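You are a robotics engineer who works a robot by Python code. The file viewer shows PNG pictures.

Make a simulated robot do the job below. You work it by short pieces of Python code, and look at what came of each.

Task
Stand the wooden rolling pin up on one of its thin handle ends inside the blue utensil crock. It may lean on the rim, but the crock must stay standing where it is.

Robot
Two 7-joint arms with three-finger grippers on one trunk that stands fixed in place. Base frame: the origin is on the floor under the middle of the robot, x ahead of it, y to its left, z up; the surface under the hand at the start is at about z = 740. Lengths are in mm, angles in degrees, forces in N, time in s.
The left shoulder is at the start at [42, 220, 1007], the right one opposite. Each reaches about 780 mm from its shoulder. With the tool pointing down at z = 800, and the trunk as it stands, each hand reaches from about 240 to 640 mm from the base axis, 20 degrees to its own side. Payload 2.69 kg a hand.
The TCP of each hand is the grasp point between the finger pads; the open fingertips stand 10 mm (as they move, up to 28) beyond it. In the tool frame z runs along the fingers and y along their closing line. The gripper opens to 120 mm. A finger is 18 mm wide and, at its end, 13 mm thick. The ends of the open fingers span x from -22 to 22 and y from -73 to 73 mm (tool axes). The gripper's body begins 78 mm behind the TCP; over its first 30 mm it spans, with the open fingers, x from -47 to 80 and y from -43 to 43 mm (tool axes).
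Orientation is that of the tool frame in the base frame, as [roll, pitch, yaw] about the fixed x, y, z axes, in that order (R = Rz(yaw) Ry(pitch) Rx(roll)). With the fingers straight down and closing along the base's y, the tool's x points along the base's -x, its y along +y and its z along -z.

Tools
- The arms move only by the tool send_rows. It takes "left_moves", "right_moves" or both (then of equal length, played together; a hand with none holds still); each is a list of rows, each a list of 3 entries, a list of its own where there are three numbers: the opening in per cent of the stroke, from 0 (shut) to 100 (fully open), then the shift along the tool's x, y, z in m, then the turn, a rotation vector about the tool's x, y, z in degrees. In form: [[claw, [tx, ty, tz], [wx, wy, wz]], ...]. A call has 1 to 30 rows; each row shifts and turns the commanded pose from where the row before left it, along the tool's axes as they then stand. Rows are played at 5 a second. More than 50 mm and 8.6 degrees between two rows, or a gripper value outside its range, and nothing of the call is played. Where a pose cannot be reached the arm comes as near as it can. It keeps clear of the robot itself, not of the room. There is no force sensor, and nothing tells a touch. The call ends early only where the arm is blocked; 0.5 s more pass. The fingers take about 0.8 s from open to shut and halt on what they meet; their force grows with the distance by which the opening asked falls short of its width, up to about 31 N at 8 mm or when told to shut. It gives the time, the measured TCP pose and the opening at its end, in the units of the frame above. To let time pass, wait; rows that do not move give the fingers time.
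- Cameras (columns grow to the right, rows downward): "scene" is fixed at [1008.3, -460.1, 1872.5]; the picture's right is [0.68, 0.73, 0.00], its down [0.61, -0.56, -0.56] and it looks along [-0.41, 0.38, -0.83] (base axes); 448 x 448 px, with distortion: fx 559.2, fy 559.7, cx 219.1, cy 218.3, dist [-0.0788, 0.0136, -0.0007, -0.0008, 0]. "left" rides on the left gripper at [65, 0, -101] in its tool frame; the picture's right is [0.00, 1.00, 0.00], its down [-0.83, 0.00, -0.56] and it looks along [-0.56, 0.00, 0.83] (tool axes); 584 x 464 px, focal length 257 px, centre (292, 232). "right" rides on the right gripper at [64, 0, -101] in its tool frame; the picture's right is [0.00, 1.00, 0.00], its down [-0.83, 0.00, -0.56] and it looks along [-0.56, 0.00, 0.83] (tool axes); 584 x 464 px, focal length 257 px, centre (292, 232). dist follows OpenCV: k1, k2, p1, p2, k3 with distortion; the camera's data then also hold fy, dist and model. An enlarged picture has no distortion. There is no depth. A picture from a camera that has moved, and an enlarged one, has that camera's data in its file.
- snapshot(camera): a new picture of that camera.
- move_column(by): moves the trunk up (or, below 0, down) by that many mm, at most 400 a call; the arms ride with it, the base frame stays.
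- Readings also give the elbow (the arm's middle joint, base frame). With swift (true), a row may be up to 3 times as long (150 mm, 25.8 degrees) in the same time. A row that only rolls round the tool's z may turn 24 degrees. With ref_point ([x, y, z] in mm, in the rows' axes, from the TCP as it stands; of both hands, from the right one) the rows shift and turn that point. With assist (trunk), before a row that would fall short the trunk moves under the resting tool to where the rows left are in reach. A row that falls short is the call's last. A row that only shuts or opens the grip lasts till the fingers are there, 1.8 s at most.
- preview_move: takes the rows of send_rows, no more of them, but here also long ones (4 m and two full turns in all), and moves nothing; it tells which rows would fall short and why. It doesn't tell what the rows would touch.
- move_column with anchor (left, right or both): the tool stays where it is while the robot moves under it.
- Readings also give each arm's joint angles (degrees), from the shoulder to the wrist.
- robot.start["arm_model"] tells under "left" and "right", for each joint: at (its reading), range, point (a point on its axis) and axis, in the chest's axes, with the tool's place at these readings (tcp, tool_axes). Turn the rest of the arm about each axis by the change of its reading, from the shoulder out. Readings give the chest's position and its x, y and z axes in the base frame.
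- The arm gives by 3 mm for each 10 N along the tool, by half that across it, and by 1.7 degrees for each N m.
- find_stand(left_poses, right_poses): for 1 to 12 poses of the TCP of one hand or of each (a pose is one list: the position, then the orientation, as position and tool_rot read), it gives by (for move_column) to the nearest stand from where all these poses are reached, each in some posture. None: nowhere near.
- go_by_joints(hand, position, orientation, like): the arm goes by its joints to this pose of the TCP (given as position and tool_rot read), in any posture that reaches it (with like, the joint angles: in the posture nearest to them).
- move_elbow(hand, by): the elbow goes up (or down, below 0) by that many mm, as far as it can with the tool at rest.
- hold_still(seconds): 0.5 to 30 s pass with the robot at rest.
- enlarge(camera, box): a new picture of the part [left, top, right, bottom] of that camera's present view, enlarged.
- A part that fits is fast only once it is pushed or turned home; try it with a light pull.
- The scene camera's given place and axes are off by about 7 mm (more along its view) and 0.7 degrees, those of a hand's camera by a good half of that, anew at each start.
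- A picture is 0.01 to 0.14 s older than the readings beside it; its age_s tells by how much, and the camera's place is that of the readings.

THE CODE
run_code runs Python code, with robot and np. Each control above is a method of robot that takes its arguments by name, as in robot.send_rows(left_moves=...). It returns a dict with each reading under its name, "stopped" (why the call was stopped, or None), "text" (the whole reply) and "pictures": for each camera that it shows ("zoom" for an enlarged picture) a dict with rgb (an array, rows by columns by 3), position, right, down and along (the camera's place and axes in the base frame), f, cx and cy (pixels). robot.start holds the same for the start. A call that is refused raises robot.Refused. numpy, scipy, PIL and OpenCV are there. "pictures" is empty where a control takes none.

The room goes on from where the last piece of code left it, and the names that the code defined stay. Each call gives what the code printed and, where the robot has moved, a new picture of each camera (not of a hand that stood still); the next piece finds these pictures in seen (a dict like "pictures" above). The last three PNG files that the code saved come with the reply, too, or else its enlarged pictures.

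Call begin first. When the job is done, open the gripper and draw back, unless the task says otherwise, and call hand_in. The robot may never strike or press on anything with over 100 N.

Request:
begin()

```text
The code runs in /workdir/runs/start0.
t: 0.0
left_position: [432.1, 273.7, 1030.5]
left_tool_rot: [-180.0, 0.0, -180.0]
left_finger_gap: 120.0
left_joint angles: [169.6, 37.8, 46.9, 81.1, -48.7, -96.5, 28.5]
left_elbow: [186.7, 383.3, 1201.6]
right_position: [393.2, -98.5, 1069.0]
right_tool_rot: [179.9, -0.1, -180.0]
right_finger_gap: 120.0
right_joint angles: [159.5, 22.0, 76.2, 79.8, 132.1, 103.1, -122.7]
right_elbow: [237.6, -306.0, 1211.4]
trunk travel left (down, up): [-375.0, 63.0]
chest position: [24.1, 0.5, 1014.6]
chest axes: [[0.9264, -0.0002, -0.3764], [0.0002, 1.0, 0.0], [0.3764, -0.0001, 0.9264]]
at 0 s; pictures: scene, right, left
```

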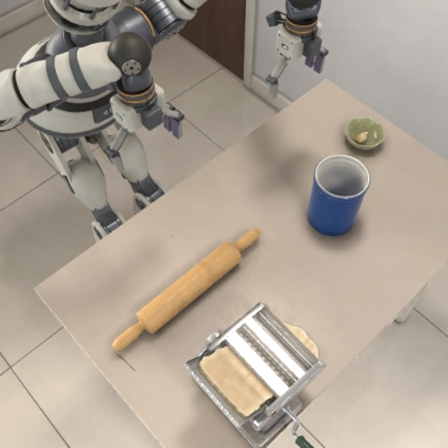

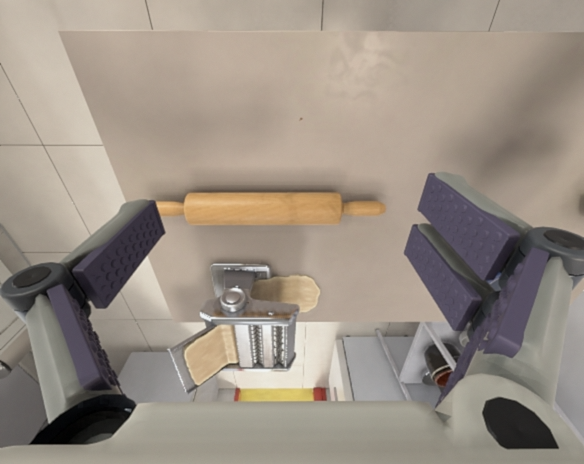

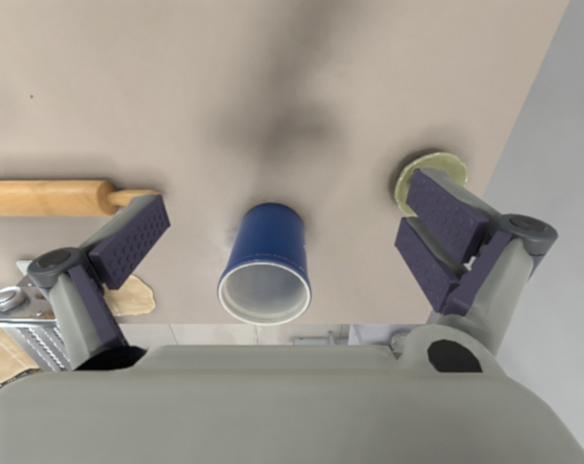

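```python
import json
s=robot.start
print(s.keys())
for k,v in s.items():
    if k not in('pictures',): print(k, v)
for c,p in s['pictures'].items():
    print(c,{k:(v if k!='rgb' else v.shape) for k,v in p.items()})
r=robot.enlarge(camera='scene',box=[290,140,390,240])
print(r['text'])
print({k:(v if k!='rgb' else v.shape) for k,v in r['pictures']['zoom'].items()})
r2=robot.enlarge(camera='scene',box=[100,200,280,380])
r3=robot.enlarge(camera='right',box=[140,140,400,300])
```

```text
dict_keys(['stopped', 'text', 't', 'left_position', 'left_tool_rot', 'left_finger_gap', 'left_joint angles', 'left_elbow', 'right_position', 'right_tool_rot', 'right_finger_gap', 'right_joint angles', 'right_elbow', 'trunk travel left (down, up)', 'chest position', 'chest axes', 'pictures', 'arm_model'])
stopped None
text t: 0.0
left_position: [432.1, 273.7, 1030.5]
left_tool_rot: [-180.0, 0.0, -180.0]
left_finger_gap: 120.0
left_joint angles: [169.6, 37.8, 46.9, 81.1, -48.7, -96.5, 28.5]
left_elbow: [186.7, 383.3, 1201.6]
right_position: [393.2, -98.5, 1069.0]
right_tool_rot: [179.9, -0.1, -180.0]
right_finger_gap: 120.0
right_joint angles: [159.5, 22.0, 76.2, 79.8, 132.1, 103.1, -122.7]
right_elbow: [237.6, -306.0, 1211.4]
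trunk travel left (down, up): [-375.0, 63.0]
chest position: [24.1, 0.5, 1014.6]
chest axes: [[0.9264, -0.0002, -0.3764], [0.0002, 1.0, 0.0], [0.3764, -0.0001, 0.9264]]
t 0.0
left_position [432.1, 273.7, 1030.5]
left_tool_rot [-180.0, 0.0, -180.0]
left_finger_gap 120.0
left_joint angles [169.6, 37.8, 46.9, 81.1, -48.7, -96.5, 28.5]
left_elbow [186.7, 383.3, 1201.6]
right_position [393.2, -98.5, 1069.0]
right_tool_rot [179.9, -0.1, -180.0]
right_finger_gap 120.0
right_joint angles [159.5, 22.0, 76.2, 79.8, 132.1, 103.1, -122.7]
right_elbow [237.6, -306.0, 1211.4]
trunk travel left (down, up) [-375.0, 63.0]
chest position [24.1, 0.5, 1014.6]
chest axes [[0.9264, -0.0002, -0.3764], [0.0002, 1.0, 0.0], [0.3764, -0.0001, 0.9264]]
arm_model {'left': {'at': [169.6, 37.84, 46.88, 81.09, -48.68, -96.45, 28.52], 'range': [[-66.0, 170.0], [-23.0, 147.0], [-147.0, 147.0], [2.0, 144.0], [-164.0, 164.0], [-115.0, 115.0], [-172.0, 172.0]], 'point': [[20.0, 154.2, 0.0], [20.0, 220.2, 0.0], [32.5, 273.8, 67.9], [82.9, 382.5, 235.2], [149.5, 361.4, 292.8], [289.5, 274.7, 372.0], [310.2, 274.7, 321.0]], 'axis': [[0.0, -1.0, 0.0], [-0.9836, 0.0, 0.1806], [-0.1426, -0.6135, -0.7767], [0.6421, 0.5398, -0.5443], [-0.7662, 0.4745, -0.4334], [-0.4422, -0.8786, -0.1801], [-0.3772, 0.0, 0.9262]], 'slides': [False, False, False, False, False, False, False], 'tcp': [372.6, 274.7, 167.9], 'tool_axes': [[-0.9262, 0.0001, -0.3772], [0.0001, 1.0, 0.0], [0.3772, 0.0, -0.9262]]}, 'right': {'at': [159.53, 21.99, 76.24, 79.77, 132.06, 103.06, -122.66], 'range': [[-66.0, 170.0], [-23.0, 147.0], [-147.0, 147.0], [2.0, 144.0], [-164.0, 164.0], [-115.0, 115.0], [-172.0, 172.0]], 'point': [[20.0, -154.2, 0.0], [20.0, -220.2, 0.0], [48.3, -252.9, 75.9], [124.3, -303.8, 260.3], [166.2, -248.2, 318.2], [239.7, -98.4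, 392.8], [260.4, -98.4, 341.8]], 'axis': [[0.0, -1.0, 0.0], [0.9369, 0.0, -0.3497], [0.3242, -0.3745, 0.8687], [-0.8789, 0.2205, 0.4231], [0.402, 0.8198, 0.4078], [-0.7795, 0.5401, -0.3174], [0.3771, 0.0001, -0.9262]], 'slides': [False, False, False, False, False, False, False], 'tcp': [322.8, -98.4, 188.7], 'tool_axes': [[-0.9262, 0.0005, -0.3771], [0.0004, 1.0, 0.0003], [0.3771, 0.0001, -0.9262]]}}
scene {'position': array([1008.3, -460.1, 1872.5]), 'right': array([0.6785, 0.7346, 0.    ]), 'down': array([ 0.6103, -0.5637, -0.5566]), 'along': array([-0.4089,  0.3777, -0.8308]), 'f': 559.2, 'cx': 219.1, 'cy': 218.3, 'fy': 559.7, 'dist': array([-0.0788,  0.0136, -0.0007, -0.0008,  0.    ]), 'model': 'radial', 'age_s': 0.092, 'rgb': (448, 448, 3)}
right {'position': array([ 328.8,  -98.5, 1167.7]), 'right': array([-5.e-03,  1.e+00,  3.e-04]), 'down': array([0.8308, 0.004 , 0.5566]), 'along': array([ 0.5566,  0.003 , -0.8308]), 'f': 256.9, 'cx': 292.0, 'cy': 232.0, 'age_s': 0.073, 'rgb': (464, 584, 3)}
left {'position': array([ 369.3,  273.6, 1131.6]), 'right': array([4.4e-03, 1.0e+00, 4.0e-04]), 'down': array([ 0.8303, -0.0039,  0.5574]), 'along': array([ 0.5574, -0.0022, -0.8303]), 'f': 256.9, 'cx': 292.0, 'cy': 232.0, 'age_s': 0.075, 'rgb': (464, 584, 3)}
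4.41 times; it has an f, cx and cy of its own
{'position': array([1008.3, -460.1, 1872.5]), 'right': array([0.6785, 0.7346, 0.    ]), 'down': array([ 0.6103, -0.5637, -0.5566]), 'along': array([-0.4089,  0.3777, -0.8308]), 'f': 2467.0, 'cx': -313.4, 'cy': 349.8, 'age_s': 0.092, 'rgb': (448, 448, 3)}
at 0 s; pictures: 002_zoom.png, 003_zoom.png, 004_zoom.png
```

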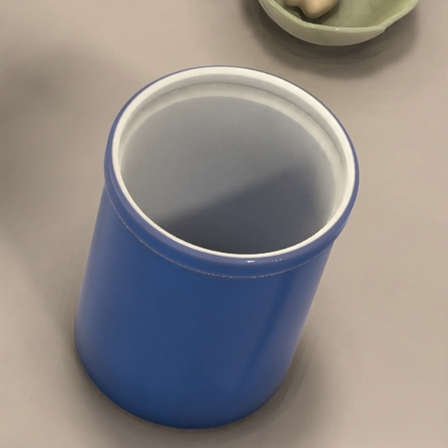

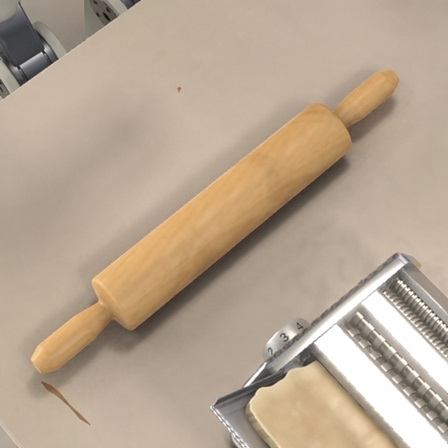

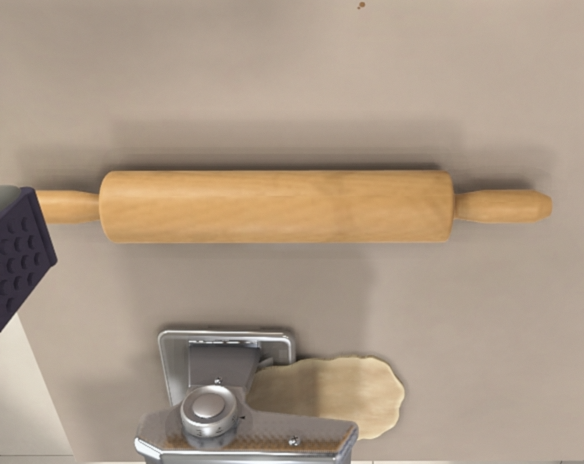

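```python
import cv2
from PIL import Image, ImageDraw
from scipy.spatial.transform import Rotation as Rot
from scipy.optimize import least_squares
def ray(p,u,v):
    x=(u-p['cx'])/p['f']; y=(v-p['cy'])/p.get('fy',p['f'])
    if 'dist' in p:
        K=np.array([[p['f'],0,p['cx']],[0,p.get('fy',p['f']),p['cy']],[0,0,1]])
        x,y=cv2.undistortPoints(np.array([[[u,v]]],float),K,np.array(p['dist']))[0,0]
    d=np.array(p['along'])+x*np.array(p['right'])+y*np.array(p['down'])
    return np.array(p['position'],float),d/np.linalg.norm(d)
def onz(p,u,v,z):
    o,d=ray(p,u,v); return o+d*(z-o[2])/d[2]
def proj(p,P):
    P=np.atleast_2d(np.array(P,float))-np.array(p['position'])
    z=P@np.array(p['along']); x=P@np.array(p['right'])/z; y=P@np.array(p['down'])/z
    if 'dist' in p:
        k1,k2,p1,p2,k3=p['dist']; r2=x*x+y*y; s=1+k1*r2+k2*r2*r2+k3*r2**3
        x,y=x*s+2*p1*x*y+p2*(r2+2*x*x), y*s+p1*(r2+2*y*y)+2*p2*x*y
    return np.stack([p['cx']+p['f']*x,p['cy']+p.get('fy',p['f'])*y],1)
def tri(rs):
    A=np.zeros((3,3));b=np.zeros(3)
    for o,d in rs:
        M=np.eye(3)-np.outer(d,d);A+=M;b+=M@o
    P=np.linalg.solve(A,b)
    return P,[round(float(np.linalg.norm(np.cross(P-o,d))),1) for o,d in rs]
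np.set_printoptions(precision=1,suppress=True)
S=robot.start['pictures']
zc=r['pictures']['zoom']; zp=r2['pictures']['zoom']; zr=r3['pictures']['zoom']
print('tip +y',tri([ray(zp,396,76),ray(zr,552,205),ray(S['left'],163,194)]))
print('tip +y',tri([ray(zp,396,76),ray(zr,552,205)]))
print('speck',tri([ray(zp,179,89),ray(zr,361,5),ray(S['left'],32,96)]))
print('speck',tri([ray(zr,361,5),ray(S['left'],32,96)]))
for z in (765,770):
    print(z,'tip -y',onz(zp,35,364,z), 'tip+y',onz(zp,396,76,z))
    print('barrel',onz(zr,100,206,z),onz(zr,454,206,z),onz(zr,280,170,z),onz(zr,280,243,z),onz(zr,552,205,z))
print('crock rim c',tri([ray(zc,233,162),ray(S['left'],265,293)]))
print('corners',onz(S['scene'],35,289,740),onz(S['scene'],328,80,740),onz(S['right'],59,31,740))
rl=robot.enlarge(camera='left',box=[190,180,350,340])
```

```text
tip +y (array([548.5,  76.4, 765.3]), [13.0, 6.8, 7.5])
tip +y (array([552.2,  81.4, 759.5]), [9.2, 9.2])
speck (array([408.7, -74.9, 743.4]), [11.1, 10.7, 0.5])
speck (array([407.7, -84.4, 733. ]), [1.8, 1.8])
765 tip -y [ 550.7 -335.4  765. ] tip+y [553.5  89.  765. ]
barrel [ 549.  -288.3  765. ] [547.7  -8.2 765. ] [ 517.3 -144.2  765. ] [ 583.  -147.8  765. ] [546.4  69.2 765. ]
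770 tip -y [ 552.8 -336.   770. ] tip+y [555.6  86.5 770. ]
barrel [ 546.3 -285.9  770. ] [545.   -9.3 770. ] [ 514.9 -143.6  770. ] [ 579.8 -147.2  770. ] [543.7  67.1 770. ]
crock rim c (array([628.7, 246.2, 901.1]), [11.5, 11.5])
corners [ 309.5 -382.6  740. ] [308.7 623.4 740. ] [ 298.8 -404.8  740. ]
at 0 s; pictures: 005_zoom.png
```

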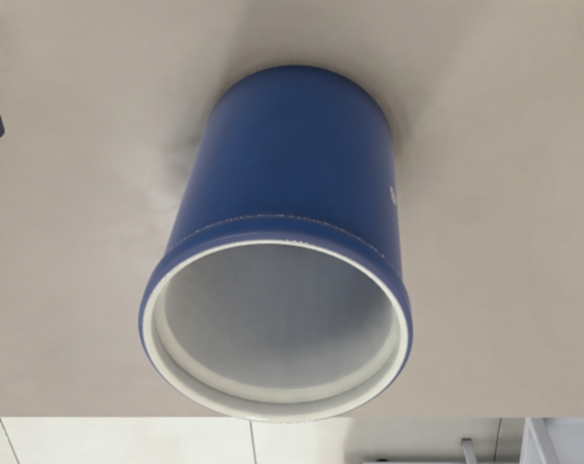

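```python
from scipy.spatial.transform import Slerp
state={'r':robot.start}
def RM(e): return Rot.from_euler('xyz',e,degrees=True)
def pose(h):
    r=state['r']; return np.array(r[h+'_position'],float),RM(r[h+'_tool_rot'])
def frame(x,z):
    z=np.array(z,float);z/=np.linalg.norm(z);x=np.array(x,float);x-=z*(x@z);x/=np.linalg.norm(x)
    return Rot.from_matrix(np.stack([x,np.cross(z,x),z],1))
def eul(R): return [float(a) for a in R.as_euler('xyz',degrees=True)]
def rows_from(poses,claw):
    rows=[]
    for (p0,R0),(p1,R1) in zip(poses[:-1],poses[1:]):
        t=R0.inv().apply(p1-p0)/1000; w=(R0.inv()*R1).as_rotvec(degrees=True)
        rows.append([claw,[float(a) for a in t],[float(a) for a in w]])
    return rows
def interp(p0,R0,p1,R1,step=30,rstep=6,ease=True):
    d=np.linalg.norm(p1-p0); a=np.degrees((R0.inv()*R1).magnitude())
    n=max(1,int(np.ceil(max(d/step,a/rstep))))
    if ease and n>=2:
        w=np.array([0.35,0.7]+[1]*(n-1)+[0.7,0.35]); 
    else: w=np.ones(n)
    s=np.concatenate([[0],np.cumsum(w)/w.sum()]); s=np.clip(s,0,1)
    sl=Slerp([0,1],Rot.concatenate([R0,R1]))
    return [(p0+(p1-p0)*k,sl(k)) for k in s]
def plan(h,wps,claw,start=None,**k):
    p0,R0=start or pose(h); P=[(p0,R0)]
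    for p,R in wps:
        p=np.array(p,float); R=R if R is not None else P[-1][1]
        P+=interp(P[-1][0],P[-1][1],p,R,**k)[1:]
    return rows_from(P,claw)
def show(r,h):
    print('t',r['t'],'stopped',r['stopped'],h,r[h+'_position'],r[h+'_tool_rot'],'gap',r[h+'_finger_gap'],'q',r[h+'_joint angles'],'elbow',r[h+'_elbow'])
def send(h,rows,**k):
    for i in range(0,len(rows),30):
        r=robot.send_rows(**{h+'_moves':rows[i:i+30]},**k); state['r']=r
        show(r,h)
        if r['stopped']: print(r['text']); break
    return r
def move(h,p,R,claw,**k): return send(h,plan(h,[(p,R)],claw,**k))
def prev(h,wps,claw=100,start=None):
    rows=plan(h,wps,claw,start=start,step=100,rstep=20,ease=False)
    r=robot.preview_move(**{h+'_moves':rows}); print(len(rows),r['text']); return r
Rg=frame([0,1,0],[0,0,-1])
print(eul(Rg))
def Rup(az): return frame([0,0,1],[np.cos(np.radians(az)),np.sin(np.radians(az)),0])
prev('right',[([548,-140,900],Rg),([548,-140,768],Rg),([548,-140,1000],Rg),([520,-60,1100],Rup(60)),([630,235,1180],Rup(45)),([630,235,990],Rup(45))])
print(robot.find_stand(right_poses=[[548,-140,768]+eul(Rg),[630,235,1180]+eul(Rup(45)),[630,235,990]+eul(Rup(45))])['text'])
prev('left',[([550,270,1060],frame([0,-1,0],[0,0,-1]))])
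prev('left',[([550,270,1060],frame([0,1,0],[0,0,-1])),([550,240,1060],frame([1,0.2,0],[0,0,-1]))])
```

```text
[180.0, 0.0, 90.0]
21 every row is in reach
solution.py:74: UserWarning: Gimbal lock detected. Setting third angle to zero since it is not possible to uniquely determine all angles.
by: None
5 left hand would fall short: row 5 (row 5: the arm is stretched; short by 16.0 mm and 11.0 degrees; no clear posture reaches the last pose from here; it does with the tool turned by [0.0, -30.0, 0.0] degrees about the base axes; with assist the robot looks for a place from which the rows are in reach)
9 left hand would fall short: row 5, 6, 7, 8, 9 (row 5: joint 6 at its end (1 is at the shoulder); short by 16.0 mm and 11.0 degrees; no clear posture reaches the last pose from here; it does with the tool turned by [25.0, -17.0, 0.0] degrees about the base axes; with assist the robot looks for a place from which the rows are in reach)
at 0 s; pictures: scene
```

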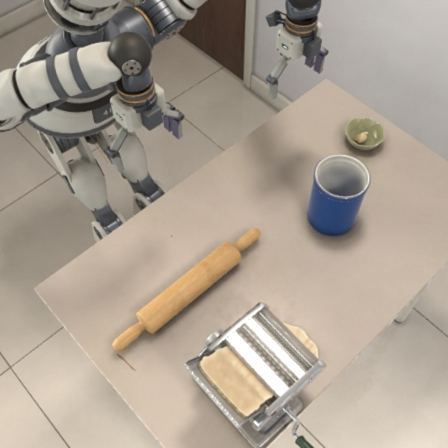

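```python
import warnings; warnings.filterwarnings('ignore')
zl0=rl['pictures']['zoom']
R1=frame([-0.5,-0.87,0],[0.1,0,-1])
prev('left',[([535,270,1040],R1)])
R2=frame([-0.5,0.87,0],[0.1,0,-1])
prev('left',[([535,230,1040],R2)])
R3=frame([-1,0,0],[0.15,0,-1])
prev('left',[([560,250,1040],R3)])
```

```text
4 every row is in reach
4 every row is in reach
2 every row is in reach
at 0 s; pictures: scene
```

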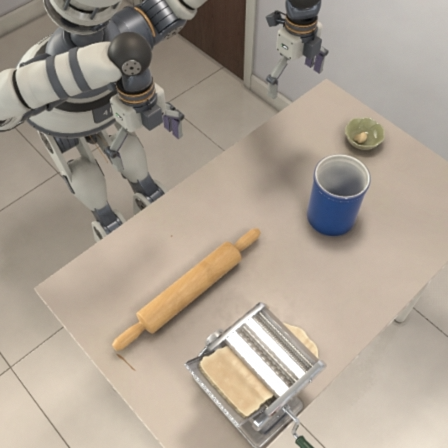

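```python
ra=move('left',[560,240,1040],R3,100)
La=robot.snapshot(camera='left')['pictures']['left']
print({k:v for k,v in La.items() if k!='rgb'})
uv=proj(La,[630,238,880])[0]; print(uv)
za=robot.enlarge(camera='left',box=[int(uv[0]-90),int(uv[1]-90),int(uv[0]+90),int(uv[1]+90)])['pictures']['zoom']
```

```text
t 2.2 stopped None left [558.5, 240.9, 1038.6] [-179.9, 8.4, 179.9] gap 120.0 q [151.2, 17.3, 51.1, 39.4, -50.1, -96.2, 14.0] elbow [274.7, 284.3, 1172.7]
{'position': array([ 483. ,  241.8, 1129.3]), 'right': array([ 0.,  1., -0.]), 'down': array([ 0.7, -0. ,  0.7]), 'along': array([ 0.7, -0. , -0.7]), 'f': 256.9, 'cx': 292.0, 'cy': 232.0, 'age_s': 0.101}
[290.3 178.9]
at 2 s; pictures: scene, left, 017_zoom.png
```

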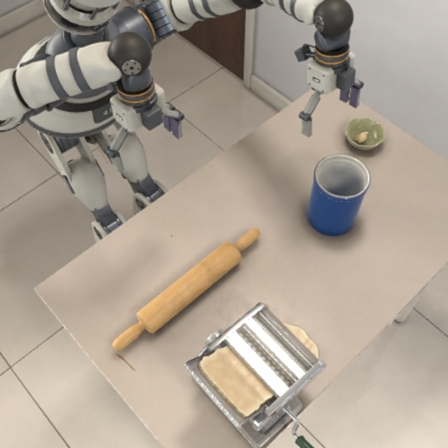

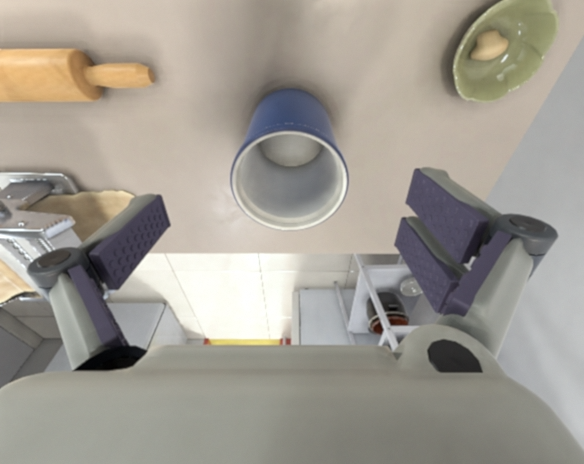

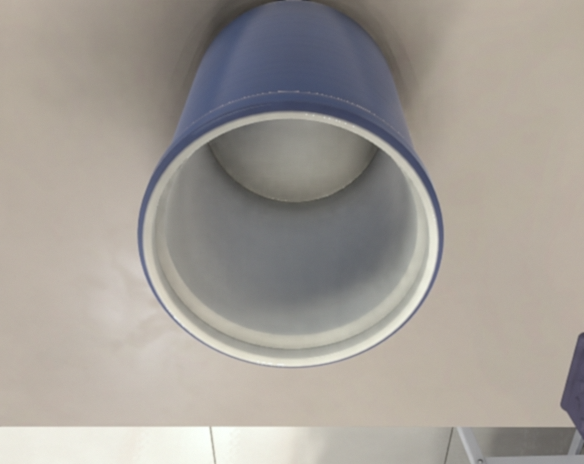

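```python
R4=frame([-0.4,-0.92,0],[0.1,0,-1])
prev('left',[([560,300,1030],R4)])
rb=move('left',[555,300,1030],R4,100)
Lb=robot.snapshot(camera='left')['pictures']['left']
uv=proj(Lb,[625,238,880])[0]; print(uv)
zb=robot.enlarge(camera='left',box=[int(uv[0]-100),max(0,int(uv[1]-100)),int(uv[0]+100),max(0,int(uv[1]-100))+200])['pictures']['zoom']
```

```text
4 every row is in reach
t 5.8 stopped None left [557.3, 300.9, 1032.2] [-174.6, 2.3, -113.4] gap 120.0 q [150.2, 18.0, 39.1, 31.0, -42.1, -98.6, 69.2] elbow [283.0, 292.6, 1163.8]
[212.6  96.9]
at 6 s; pictures: scene, left, 022_zoom.png
```

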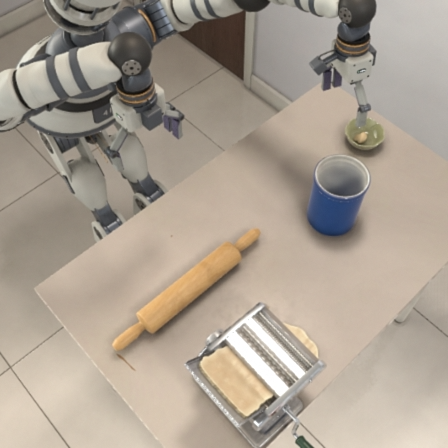

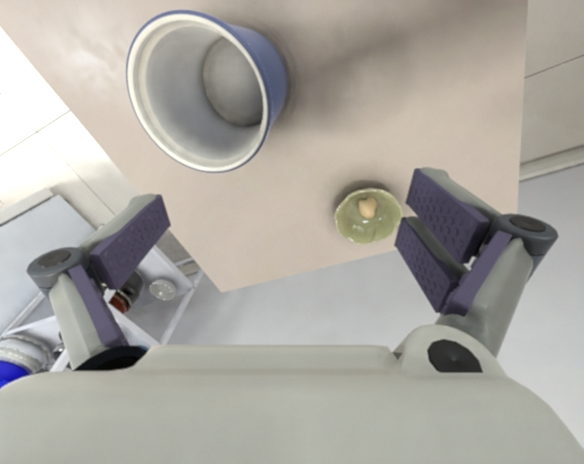

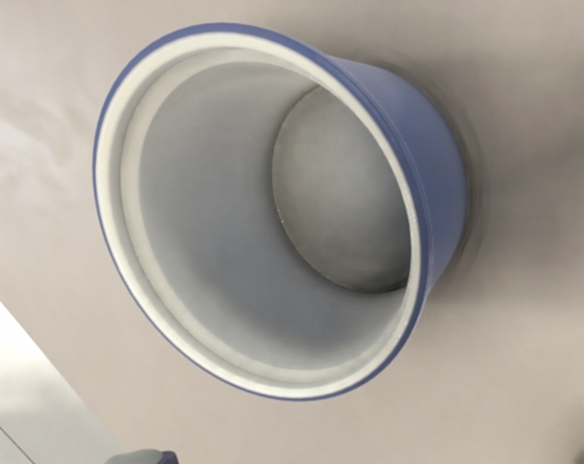

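```python
def rim_pts(p):
    im=p['rgb'].astype(int)
    blue=((im[...,2]-im[...,0])>18).astype(np.uint8)
    white=((im.min(2)>175)&(abs(im[...,2]-im[...,0])<25)&(im[...,1]>=im[...,0]-2)).astype(np.uint8)
    near=cv2.dilate(blue,np.ones((5,5),np.uint8))
    ys,xs=np.nonzero(white&near)
    return np.stack([xs,ys],1)
views=[zl0,za,zb]
pts=[rim_pts(p) for p in views]; print([len(a) for a in pts])
def res_circ(x,views,pts):
    out=[]
    for p,a in zip(views,pts):
        P=np.array([onz(p,u,v,x[2]) for u,v in a[::max(1,len(a)//120)]])
        out.append(np.hypot(P[:,0]-x[0],P[:,1]-x[1])-x[3])
    return np.concatenate(out)
f=least_squares(res_circ,[625,238,905,55],args=(views,pts),loss='cauchy'); print('rim',f.x,np.median(abs(f.fun)))
rim=f.x
fl=[np.array([(211,146),(228,173),(260,195),(295,202),(330,196),(360,176),(378,150)]),np.array([(318,86),(288,113),(273,160),(277,205),(300,253),(335,284),(370,293),(403,287)])]
f=least_squares(res_circ,[625,238,750,50],args=([za,zb],fl)); print('floor',f.x,np.median(abs(f.fun)))
flo=f.x
f2=least_squares(lambda x:res_circ([rim[0],rim[1],x[0],x[1]],[za,zb],fl),[750,50]); print('floor coax',f2.x,np.median(abs(f2.fun)))
inn=[np.array([(155,238),(290,349),(428,238),(290,119)]),np.array([(120,170),(230,47),(411,250),(300,383)])]
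f3=least_squares(lambda x:res_circ([rim[0],rim[1],rim[2]-1,x[0]],[za,zb],inn),[50]); print('inner',f3.x,f3.fun)
def circ(c,r,n=90):
    a=np.linspace(0,2*np.pi,n); return np.stack([c[0]+r*np.cos(a),c[1]+r*np.sin(a),np.full(n,c[2])],1)
def overlay(p,curves,name=None,scale=1):
    im=Image.fromarray(p['rgb']); 
    if scale!=1: im=im.resize((im.width*scale,im.height*scale),Image.LANCZOS)
    d=ImageDraw.Draw(im)
    for C,col in curves:
        for u,v in proj(p,C)*scale: d.ellipse([u-1,v-1,u+1,v+1],fill=col)
    if name: im.save(name)
    return im
for i,p in enumerate(views):
    overlay(p,[(circ(rim[:3],rim[3]),'red'),(circ([rim[0],rim[1],f2.x[0]],f2.x[1]),'lime'),(circ([rim[0],rim[1],740],rim[3]),'yellow')],f'o{i}.png')
print('tip',tri([ray(La,155,76),ray(S['left'],163,194),ray(zr,552,205)]))
print('garlic',tri([ray(La,490,45),ray(Lb,367,207)]))
```

```text
[488, 186, 754]
rim [633.4 237.2 894.6  59.9] 0.48564344779716606
floor [632.8 239.4 745.5  53.4] 0.6331272799045209
floor coax [744.1  53.5] 1.3380757357567674
inner [55.] [ 0.9 -5.6  1.7  3.2 -2.9  0.3  1.3  1.1]
tip (array([548.8,  69.5, 761. ]), [4.0, 3.8, 1.3])
garlic (array([528.7, 494.6, 723.6]), [0.5, 0.5])
at 6 s; pictures: o0.png, o1.png, o2.png
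```

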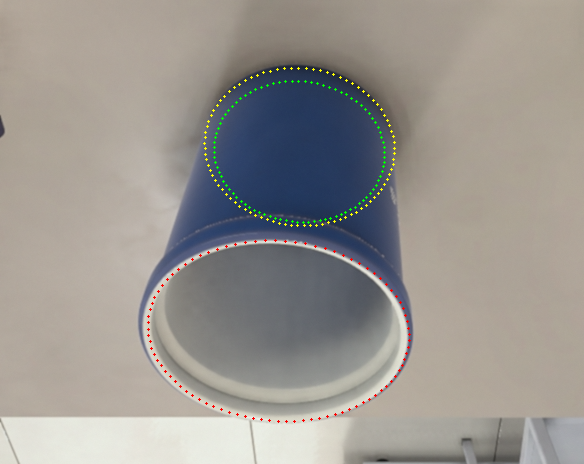

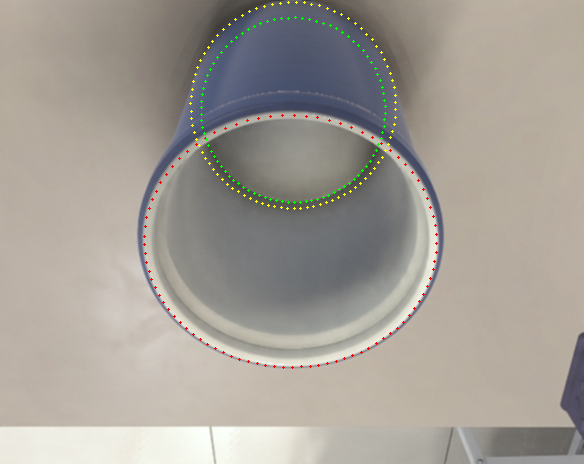

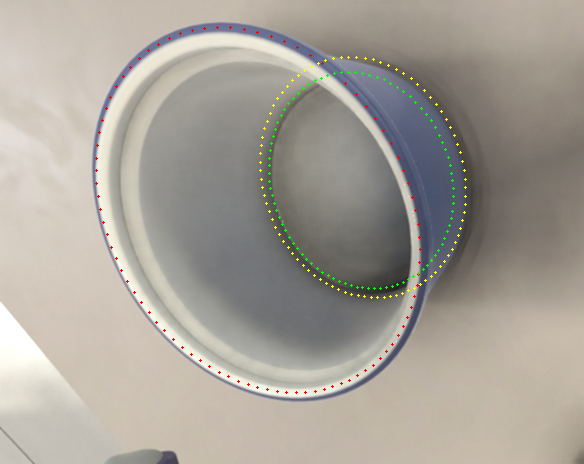

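```python
print('wall',onz(S['scene'],252,88,0),onz(S['scene'],285,106,0))
RL=frame([-0.75,0.66,0],[0.1,-0.1,-1])
prev('left',[([430,400,1060],RL)])
prev('right',[([520,-140,920],Rg)])
```

```text
wall [-358.5 1017.5    0. ] [-168.1 1046.4    0. ]
6 every row is in reach
5 every row is in reach
at 6 s; pictures: scene
```

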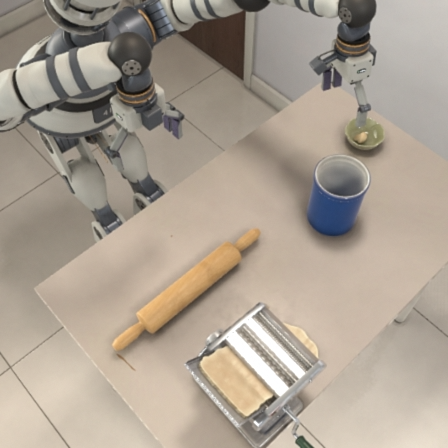

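```python
move('left',[450,400,1060],RL,100)
Lc=robot.snapshot(camera='left')['pictures']['left']
uv=proj(Lc,[630,238,850])[0]; print(uv)
zc2=robot.enlarge(camera='left',box=[int(uv[0]-80),max(0,int(uv[1]-80)),int(uv[0]+80),max(0,int(uv[1]-80))+160])['pictures']['zoom']
move('right',[500,-140,960],frame([-1,0,0],[0,0,-1]),100)
Ra=robot.snapshot(camera='right')['pictures']['right']
Image.fromarray(Ra['rgb']).resize((1168,928),Image.LANCZOS).save('Ra.png')
Image.fromarray(zc2['rgb']).save('zc2.png')
```

```text
t 10.4 stopped None left [449.4, 399.4, 1059.4] [-179.6, 8.1, 138.8] gap 120.0 q [165.6, 48.5, 53.5, 61.2, -59.2, -105.4, -33.1] elbow [180.3, 423.2, 1168.4]
[292.2 254.4]
t 12.7 stopped None right [500.8, -138.0, 959.8] [179.9, -0.2, -180.0] gap 120.0 q [143.3, 21.1, 69.8, 67.6, 119.7, 94.3, -137.6] elbow [288.9, -301.9, 1148.7]
at 13 s; pictures: scene, right, left, Ra.png, zc2.png
```

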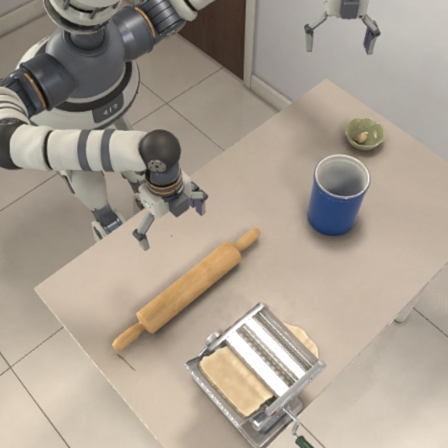

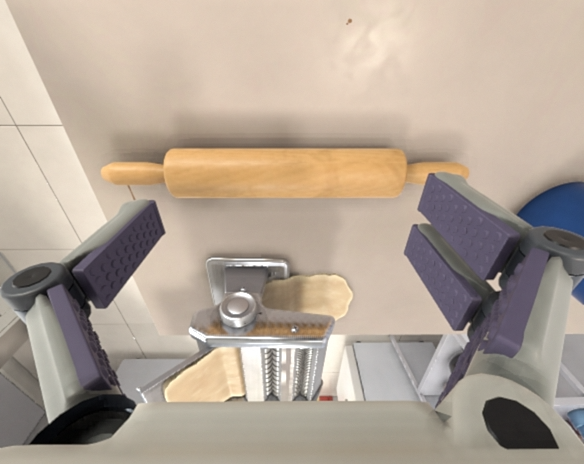

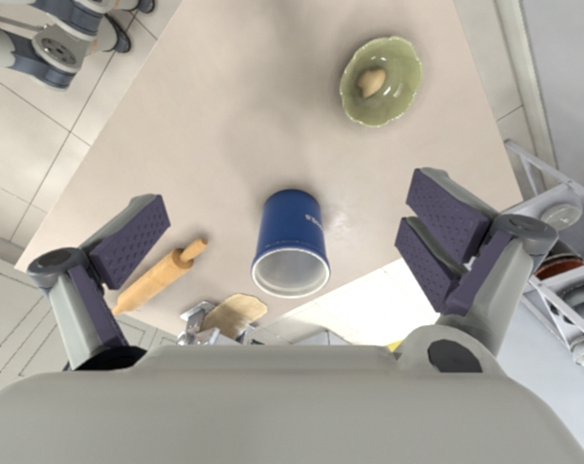

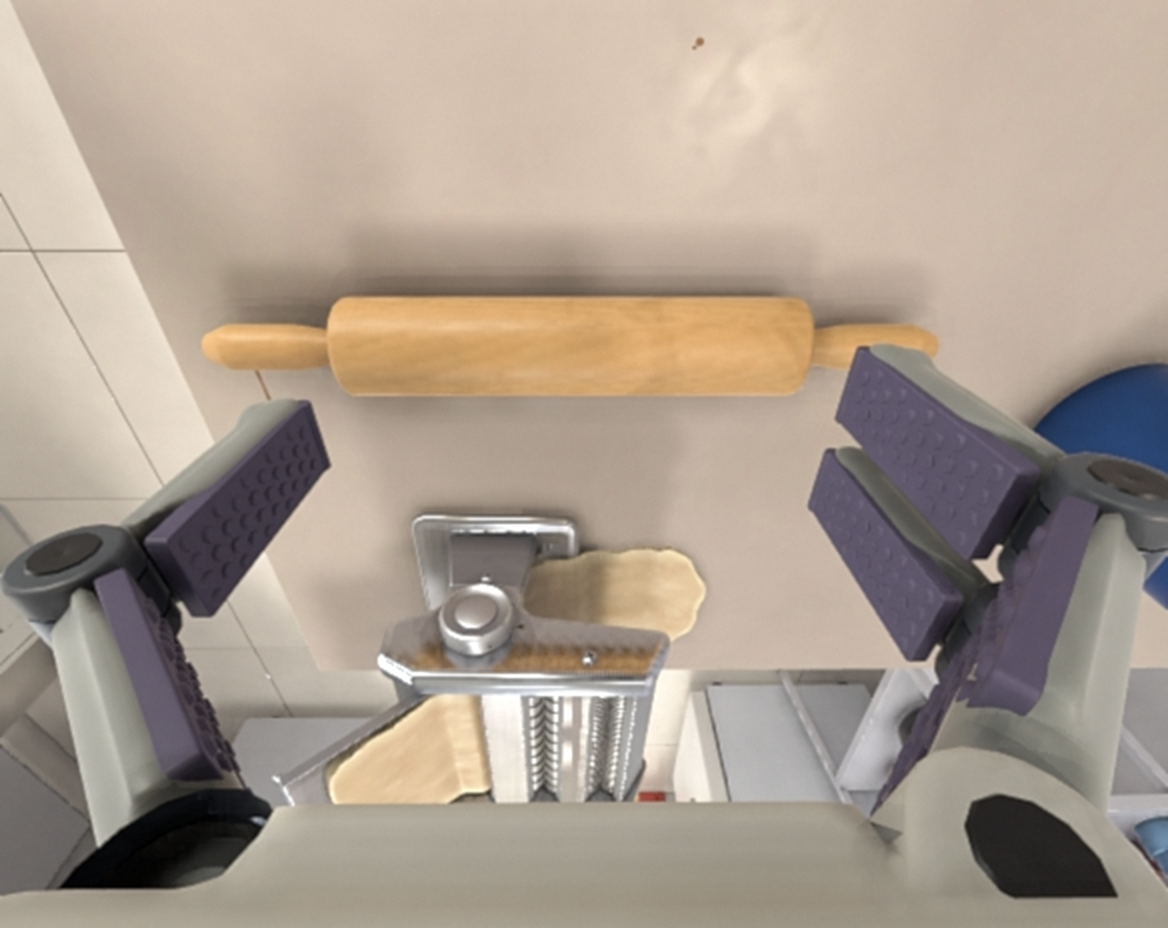

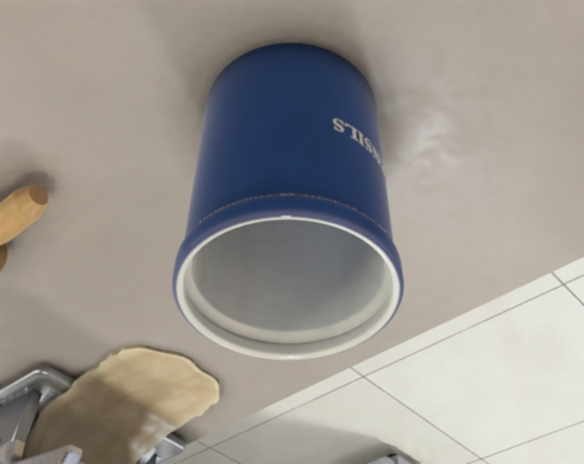

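```python
print('speck',tri([ray(Ra,349.5,21),ray(zr,361.5,5)]))
print('knob',tri([ray(Ra,238,306),ray(zr,208,405)]))
print('machine top corners',tri([ray(Ra,190,329),ray(zr,136,441)]),tri([ray(Ra,334,319),ray(zr,357,425)]))
print('base',tri([ray(Ra,208,260),ray(zr,161,333)]))
for z in (762,768):
    print(z,[onz(Ra,u,v,z) for u,v in [(101,173),(164,173),(407,172),(469,172),(285,148.5),(285,197.5)]])
rb=move('right',[540,-135,930],Rg,100)
Rb=robot.snapshot(camera='right')['pictures']['right']
Image.fromarray(Rb['rgb']).resize((1168,928),Image.LANCZOS).save('Rb.png')
```

```text
speck (array([404.3, -84.7, 740.1]), [0.6, 0.6])
knob (array([ 683.5, -204.3,  850. ]), [1.2, 1.2])
machine top corners (array([ 684. , -251.8,  883.3]), [1.0, 1.0]) (array([719.9, -83.7, 839.8]), [1.4, 1.4])
base (array([ 688.5, -266.6,  757.7]), [1.2, 1.2])
762 [array([ 549.9, -371.1,  762. ]), array([ 549.7, -295. ,  762. ]), array([547.5,  -1.5, 762. ]), array([547.3,  73.3, 762. ]), array([ 520. , -148.4,  762. ]), array([ 581.9, -149.1,  762. ])]
768 [array([ 547.6, -366.5,  768. ]), array([ 547.4, -291.9,  768. ]), array([545.3,  -4.3, 768. ]), array([545.,  69., 768.]), array([ 518.3, -148.3,  768. ]), array([ 579., -149.,  768.])]
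t 16.7 stopped None right [539.9, -136.7, 931.8] [-179.8, 0.2, 90.3] gap 120.0 q [142.9, 12.4, 56.3, 53.9, 128.9, 89.0, -58.1] elbow [300.7, -259.4, 1139.4]
at 17 s; pictures: scene, right, Rb.png
```

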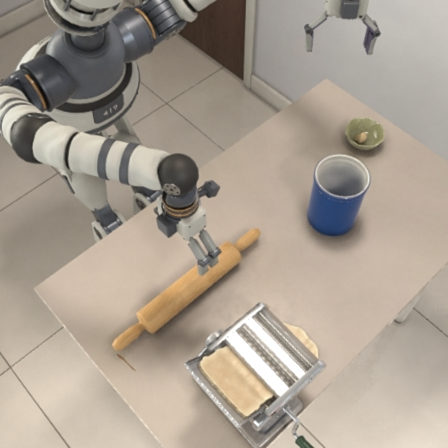

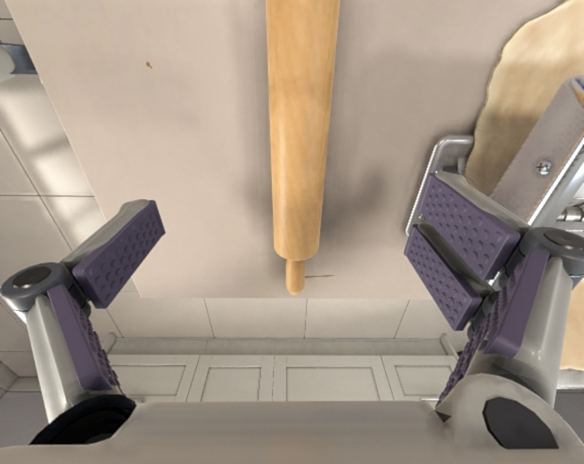

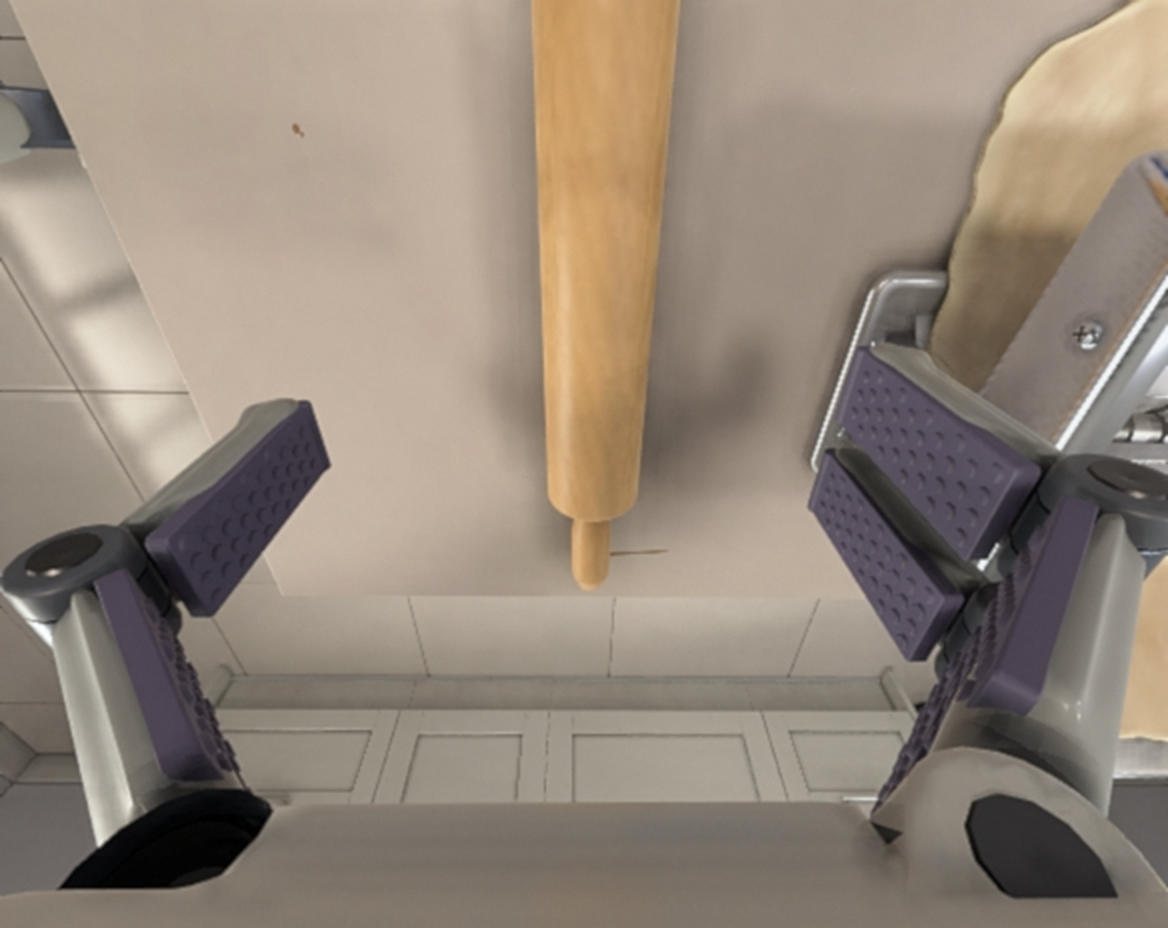

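```python
print('speck',tri([ray(Ra,349.5,21),ray(zr,361.5,5),ray(Rb,148.3,64.5)]))
print('tip-y',tri([ray(Ra,102.5,173),ray(Rb,295,292)]))
def edge_pts(p,rows=None,cols=None):
    im=p['rgb'].astype(float); s=(im[...,0]-im[...,2])/im.sum(2)
    m=s>0.14; out=[]
    if rows is not None:
        for v in rows:
            us=np.nonzero(m[v,230:370])[0]+230; out+=[(us.min()-.5,v),(us.max()+.5,v)]
    else:
        for u in cols:
            vs=np.nonzero(m[130:215,u])[0]+130; out+=[(u,vs.min()-.5),(u,vs.max()+.5)]
    return out
eb=edge_pts(Rb,rows=range(5,240,20)); ea=edge_pts(Ra,cols=range(180,395,20))
print(eb[:4],ea[:4])
def rc(x):
    a=np.array([x[0],-148,x[1]]); d=np.array([x[2],1,0]); d/=np.linalg.norm(d); o=[]
    for p,E in((Ra,ea),(Rb,eb)):
        for u,v in E:
            c,r_=ray(p,u,v); n=np.cross(r_,d); n/=np.linalg.norm(n); o.append(abs((a-c)@n)-x[3])
    return o
f=least_squares(rc,[548,768,0,28],loss='soft_l1'); print(np.round(f.x,3).tolist(),np.std(f.fun))
```

```text
speck (array([403.7, -81.8, 739.9]), [3.3, 2.6, 5.8])
tip-y (array([ 547.1, -365.1,  762.5]), [3.5, 3.5])
[(np.float64(265.5), 5), (np.float64(338.5), 5), (np.float64(266.5), 25), (np.float64(336.5), 25)] [(180, np.float64(146.5)), (180, np.float64(196.5)), (200, np.float64(146.5)), (200, np.float64(196.5))]
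[545.752, 769.619, 0.004, 28.354] 0.5384341468598313
at 17 s; pictures: none, as the robot has not moved
```

```python
Rg=frame([0.004,1,0],[0,0,-1])
move('right',[546,-130,815],Rg,85,step=25)
Rc=robot.snapshot(camera='right')['pictures']['right']
```

```text
t 18.8 stopped None right [546.9, -130.6, 813.7] [179.8, 0.0, 89.8] gap 102.0 q [132.6, 13.7, 53.7, 60.7, 123.5, 74.7, -53.6] elbow [318.9, -262.2, 1089.0]
at 19 s; pictures: scene, right
```

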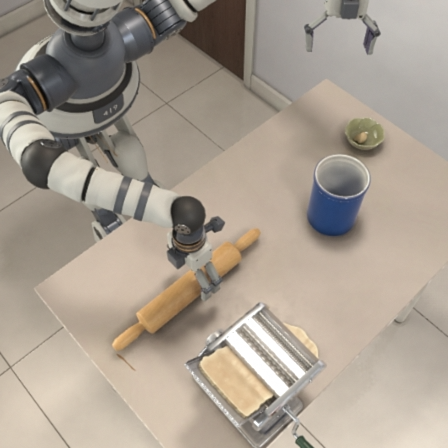

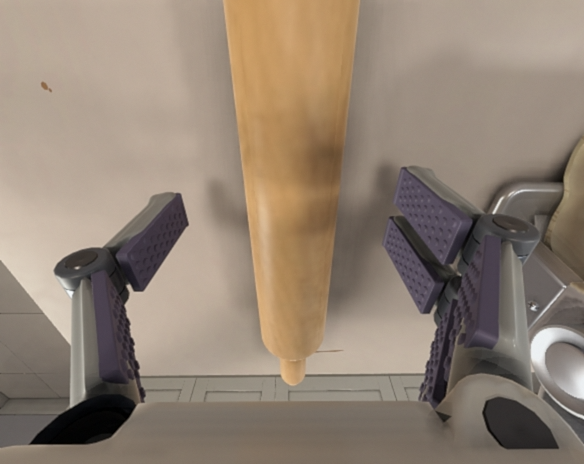

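```python
move('right',[547,-130,770],Rg,75,step=15)
Z=[0,0,0]
send('right',[[62,Z,Z],[55,Z,Z],[50,Z,Z],[45,Z,Z],[40,Z,Z],[30,Z,Z],[0,Z,Z],[0,Z,Z]])
Rd=robot.snapshot(camera='right')['pictures']['right']
robot.enlarge(camera='scene',box=[130,200,270,340])
```

```text
t 20.4 stopped None right [547.3, -128.8, 769.4] [179.8, 0.0, 89.6] gap 90.2 q [128.1, 13.0, 52.6, 60.7, 121.3, 70.1, -52.7] elbow [324.5, -264.8, 1066.8]
t 23.4 stopped None right [547.5, -128.9, 769.7] [179.8, 0.0, 89.7] gap 54.4 q [128.1, 13.0, 52.7, 60.6, 121.3, 70.1, -52.8] elbow [324.5, -264.8, 1066.8]
at 23 s; pictures: scene, right, 042_zoom.png
```

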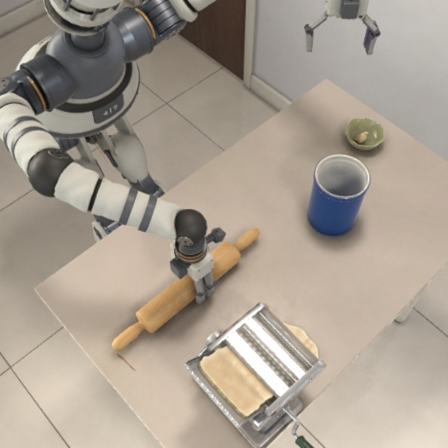

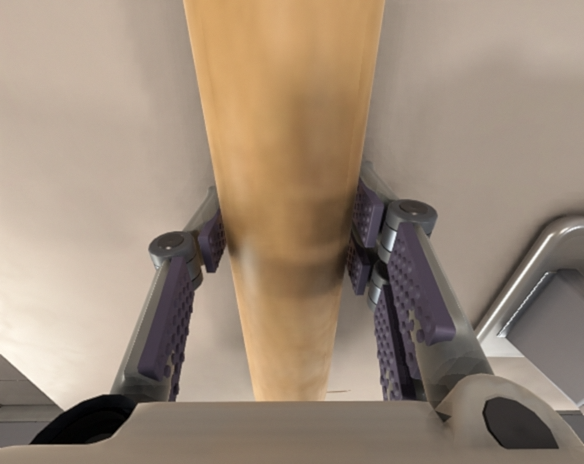

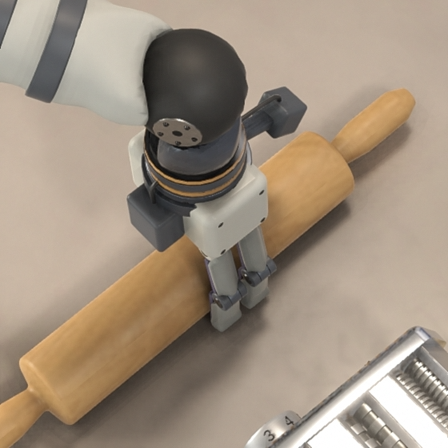

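```python
move('right',[547,-129,830],Rg,0,step=12)
Re=robot.snapshot(camera='right')['pictures']['right']
robot.enlarge(camera='scene',box=[90,170,290,370])
```

```text
t 27.9 stopped None right [550.4, -128.6, 836.9] [179.1, -0.2, 89.6] gap 54.4 q [131.4, 13.7, 56.7, 59.0, 121.6, 77.0, -53.7] elbow [316.9, -265.0, 1098.4]
at 28 s; pictures: scene, right, left, 046_zoom.png
```

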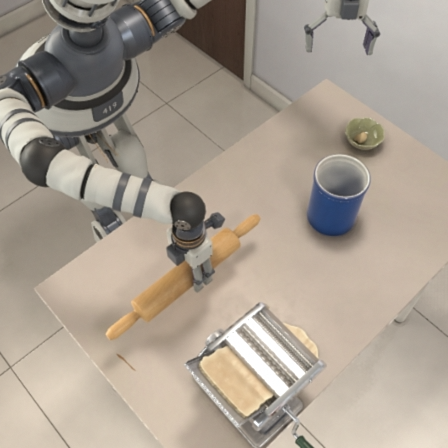

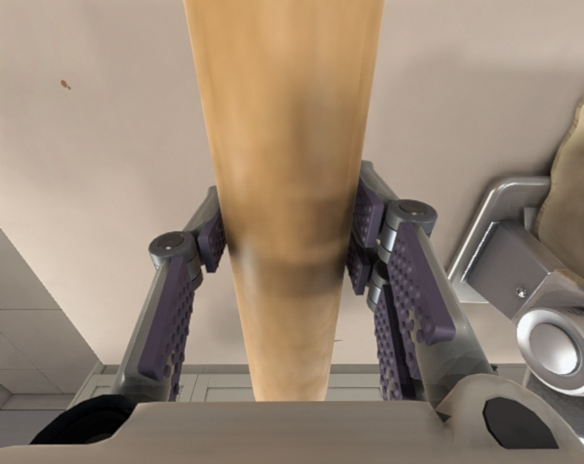

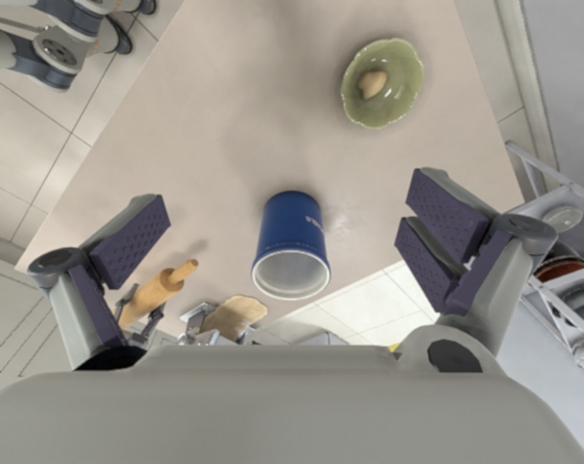

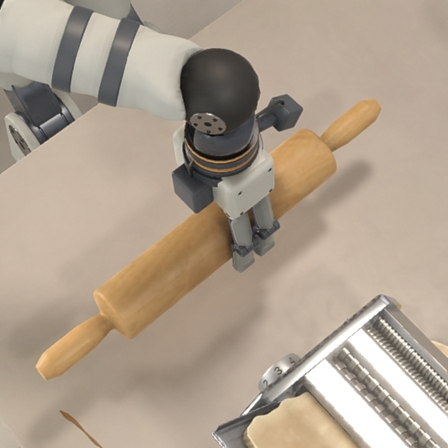

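```python
print(state['r']['text'])
C=np.array([632,237.]); Ltip=238
def place(az,lean,tipoff,tipz):
    # lean>0: top toward tool -y
    R=Rup(az); l=-R.apply([0,1,0]); a=np.array([0,0,1.])*np.cos(np.radians(lean))+l*np.sin(np.radians(lean))
    tip=np.array([C[0],C[1],tipz])-l*tipoff
    return tip+a*Ltip, frame(a,R.apply([0,0,1]))
for az in (45,60,70):
    print(az)
    pf,Rf=place(az,23,42,750)
    prev('right',[([530,-110,1000],Rg),([520,-20,1120],Rup(80)),([560,100,1180],Rup(az)),place(az,0,0,940),place(az,0,0,760),(pf,Rf),(pf-Rf.apply([0,0,120]),Rf)],claw=0)
```

```text
t: 27.9
left_position: [449.2, 398.3, 1066.0]
left_tool_rot: [-179.8, 8.4, 138.8]
left_finger_gap: 120.0
left_joint angles: [164.9, 48.7, 53.4, 61.6, -59.1, -104.7, -32.9]
left_elbow: [177.0, 426.6, 1173.6]
right_position: [550.4, -128.6, 836.9]
right_tool_rot: [179.1, -0.2, 89.6]
right_finger_gap: 54.4
right_joint angles: [131.4, 13.7, 56.7, 59.0, 121.6, 77.0, -53.7]
right_elbow: [316.9, -265.0, 1098.4]
right joints allow a turn about the tool's z of: [240.0, -120.0]
trunk travel left (down, up): [-375.0, 63.0]
chest position: [22.5, 0.2, 1021.5]
chest axes: [[0.9325, 0.0001, -0.3612], [-0.0001, 1.0, -0.0001], [0.3612, 0.0001, 0.9325]]
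45
17 every row is in reach
60
17 right hand would fall short: row 11, 12 (row 11: the arm is stretched; short by 17.0 mm and 0.0 degrees; another posture of the arm reaches the last pose; with assist the robot looks for a place from which the rows are in reach)
70
17 right hand would fall short: row 11, 12, 13 (row 11: the arm is stretched; short by 45.0 mm and 0.0 degrees; another posture of the arm reaches the last pose; with assist the robot looks for a place from which the rows are in reach)
at 28 s; pictures: scene
```

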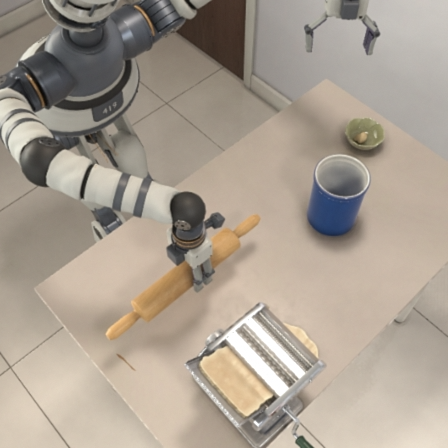

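```python
az=41
wps=[([530,-110,1010],Rg),([520,-20,1130],Rup(75))]
prev('right',wps+[([560,120,1175],Rup(az)),place(az,0,0,935),place(az,0,0,760),place(az,23,42,750)],claw=0)
move('right',*wps[0],0,step=25)
move('right',*wps[1],0,step=20,rstep=4.5)
print(state['r']['chest position'])
```

```text
15 every row is in reach
t 30.5 stopped None right [529.6, -110.0, 1003.1] [-178.9, 0.1, 89.6] gap 54.4 q [144.9, 4.3, 60.8, 38.2, 130.3, 102.1, -60.4] elbow [297.1, -214.9, 1152.4]
t 35.8 stopped None right [519.3, -20.9, 1131.5] [106.2, -89.7, 148.6] gap 54.4 q [115.3, 42.5, 111.1, 89.7, 144.5, 34.8, -47.2] elbow [274.5, -397.0, 1027.0]
[25.6, -0.0, 1012.4]
at 36 s; pictures: scene, right, left
```

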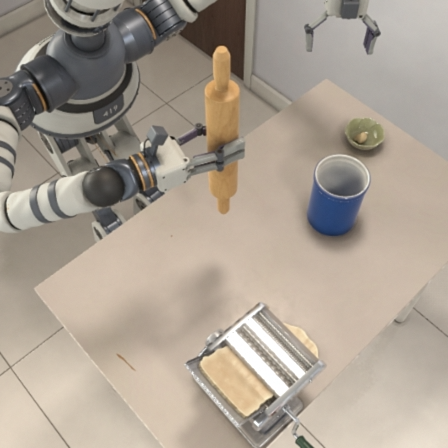

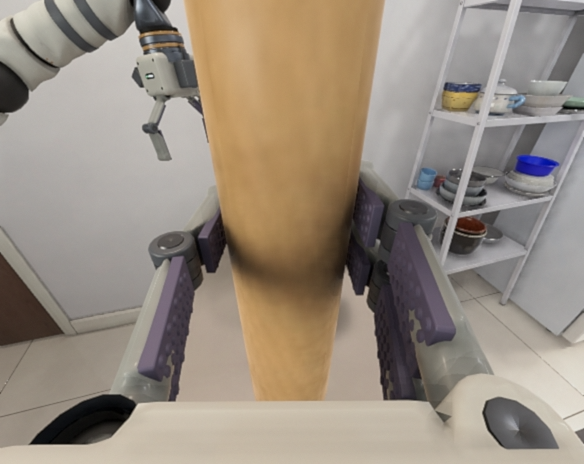

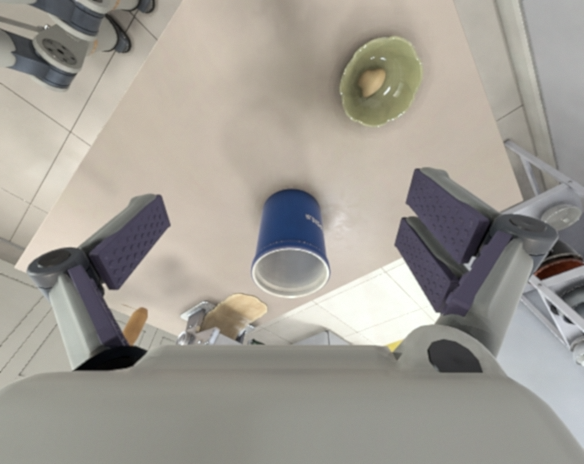

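```python
dh=np.array([0.68,-0.73,0]); t=np.radians(28)
zL=dh*np.sin(t)+np.array([0,0,-np.cos(t)])
RL2=frame(-dh,zL)
prev('left',[([450,430,1040],RL2)])
move('left',[450,430,1040],RL2,100)
move('right',[560,100,1180],Rup(50),0,step=20,rstep=4)
move('right',*place(az,0,0,938),0,step=15,rstep=3)
print(state['r']['chest position'])
```

```text
2 every row is in reach
t 37.6 stopped None left [448.5, 429.3, 1039.7] [-180.0, 27.7, 132.9] gap 120.0 q [158.9, 66.6, 69.8, 67.9, -62.1, -98.1, -40.5] elbow [141.8, 477.7, 1103.9]
t 40.1 stopped None right [560.2, 99.8, 1181.1] [-113.4, -89.9, -16.2] gap 54.4 q [162.7, 13.7, 52.3, 88.4, 145.2, -12.8, -4.0] elbow [236.8, -267.0, 1218.2]
t 43.7 stopped None right [625.4, 225.6, 1177.1] [-168.7, -90.0, 30.2] gap 54.4 q [154.2, -22.4, 37.1, 43.2, 162.5, -3.5, 3.3] elbow [251.4, -92.5, 1165.4]
[23.8, -0.9, 1014.7]
at 44 s; pictures: scene, right, left
```

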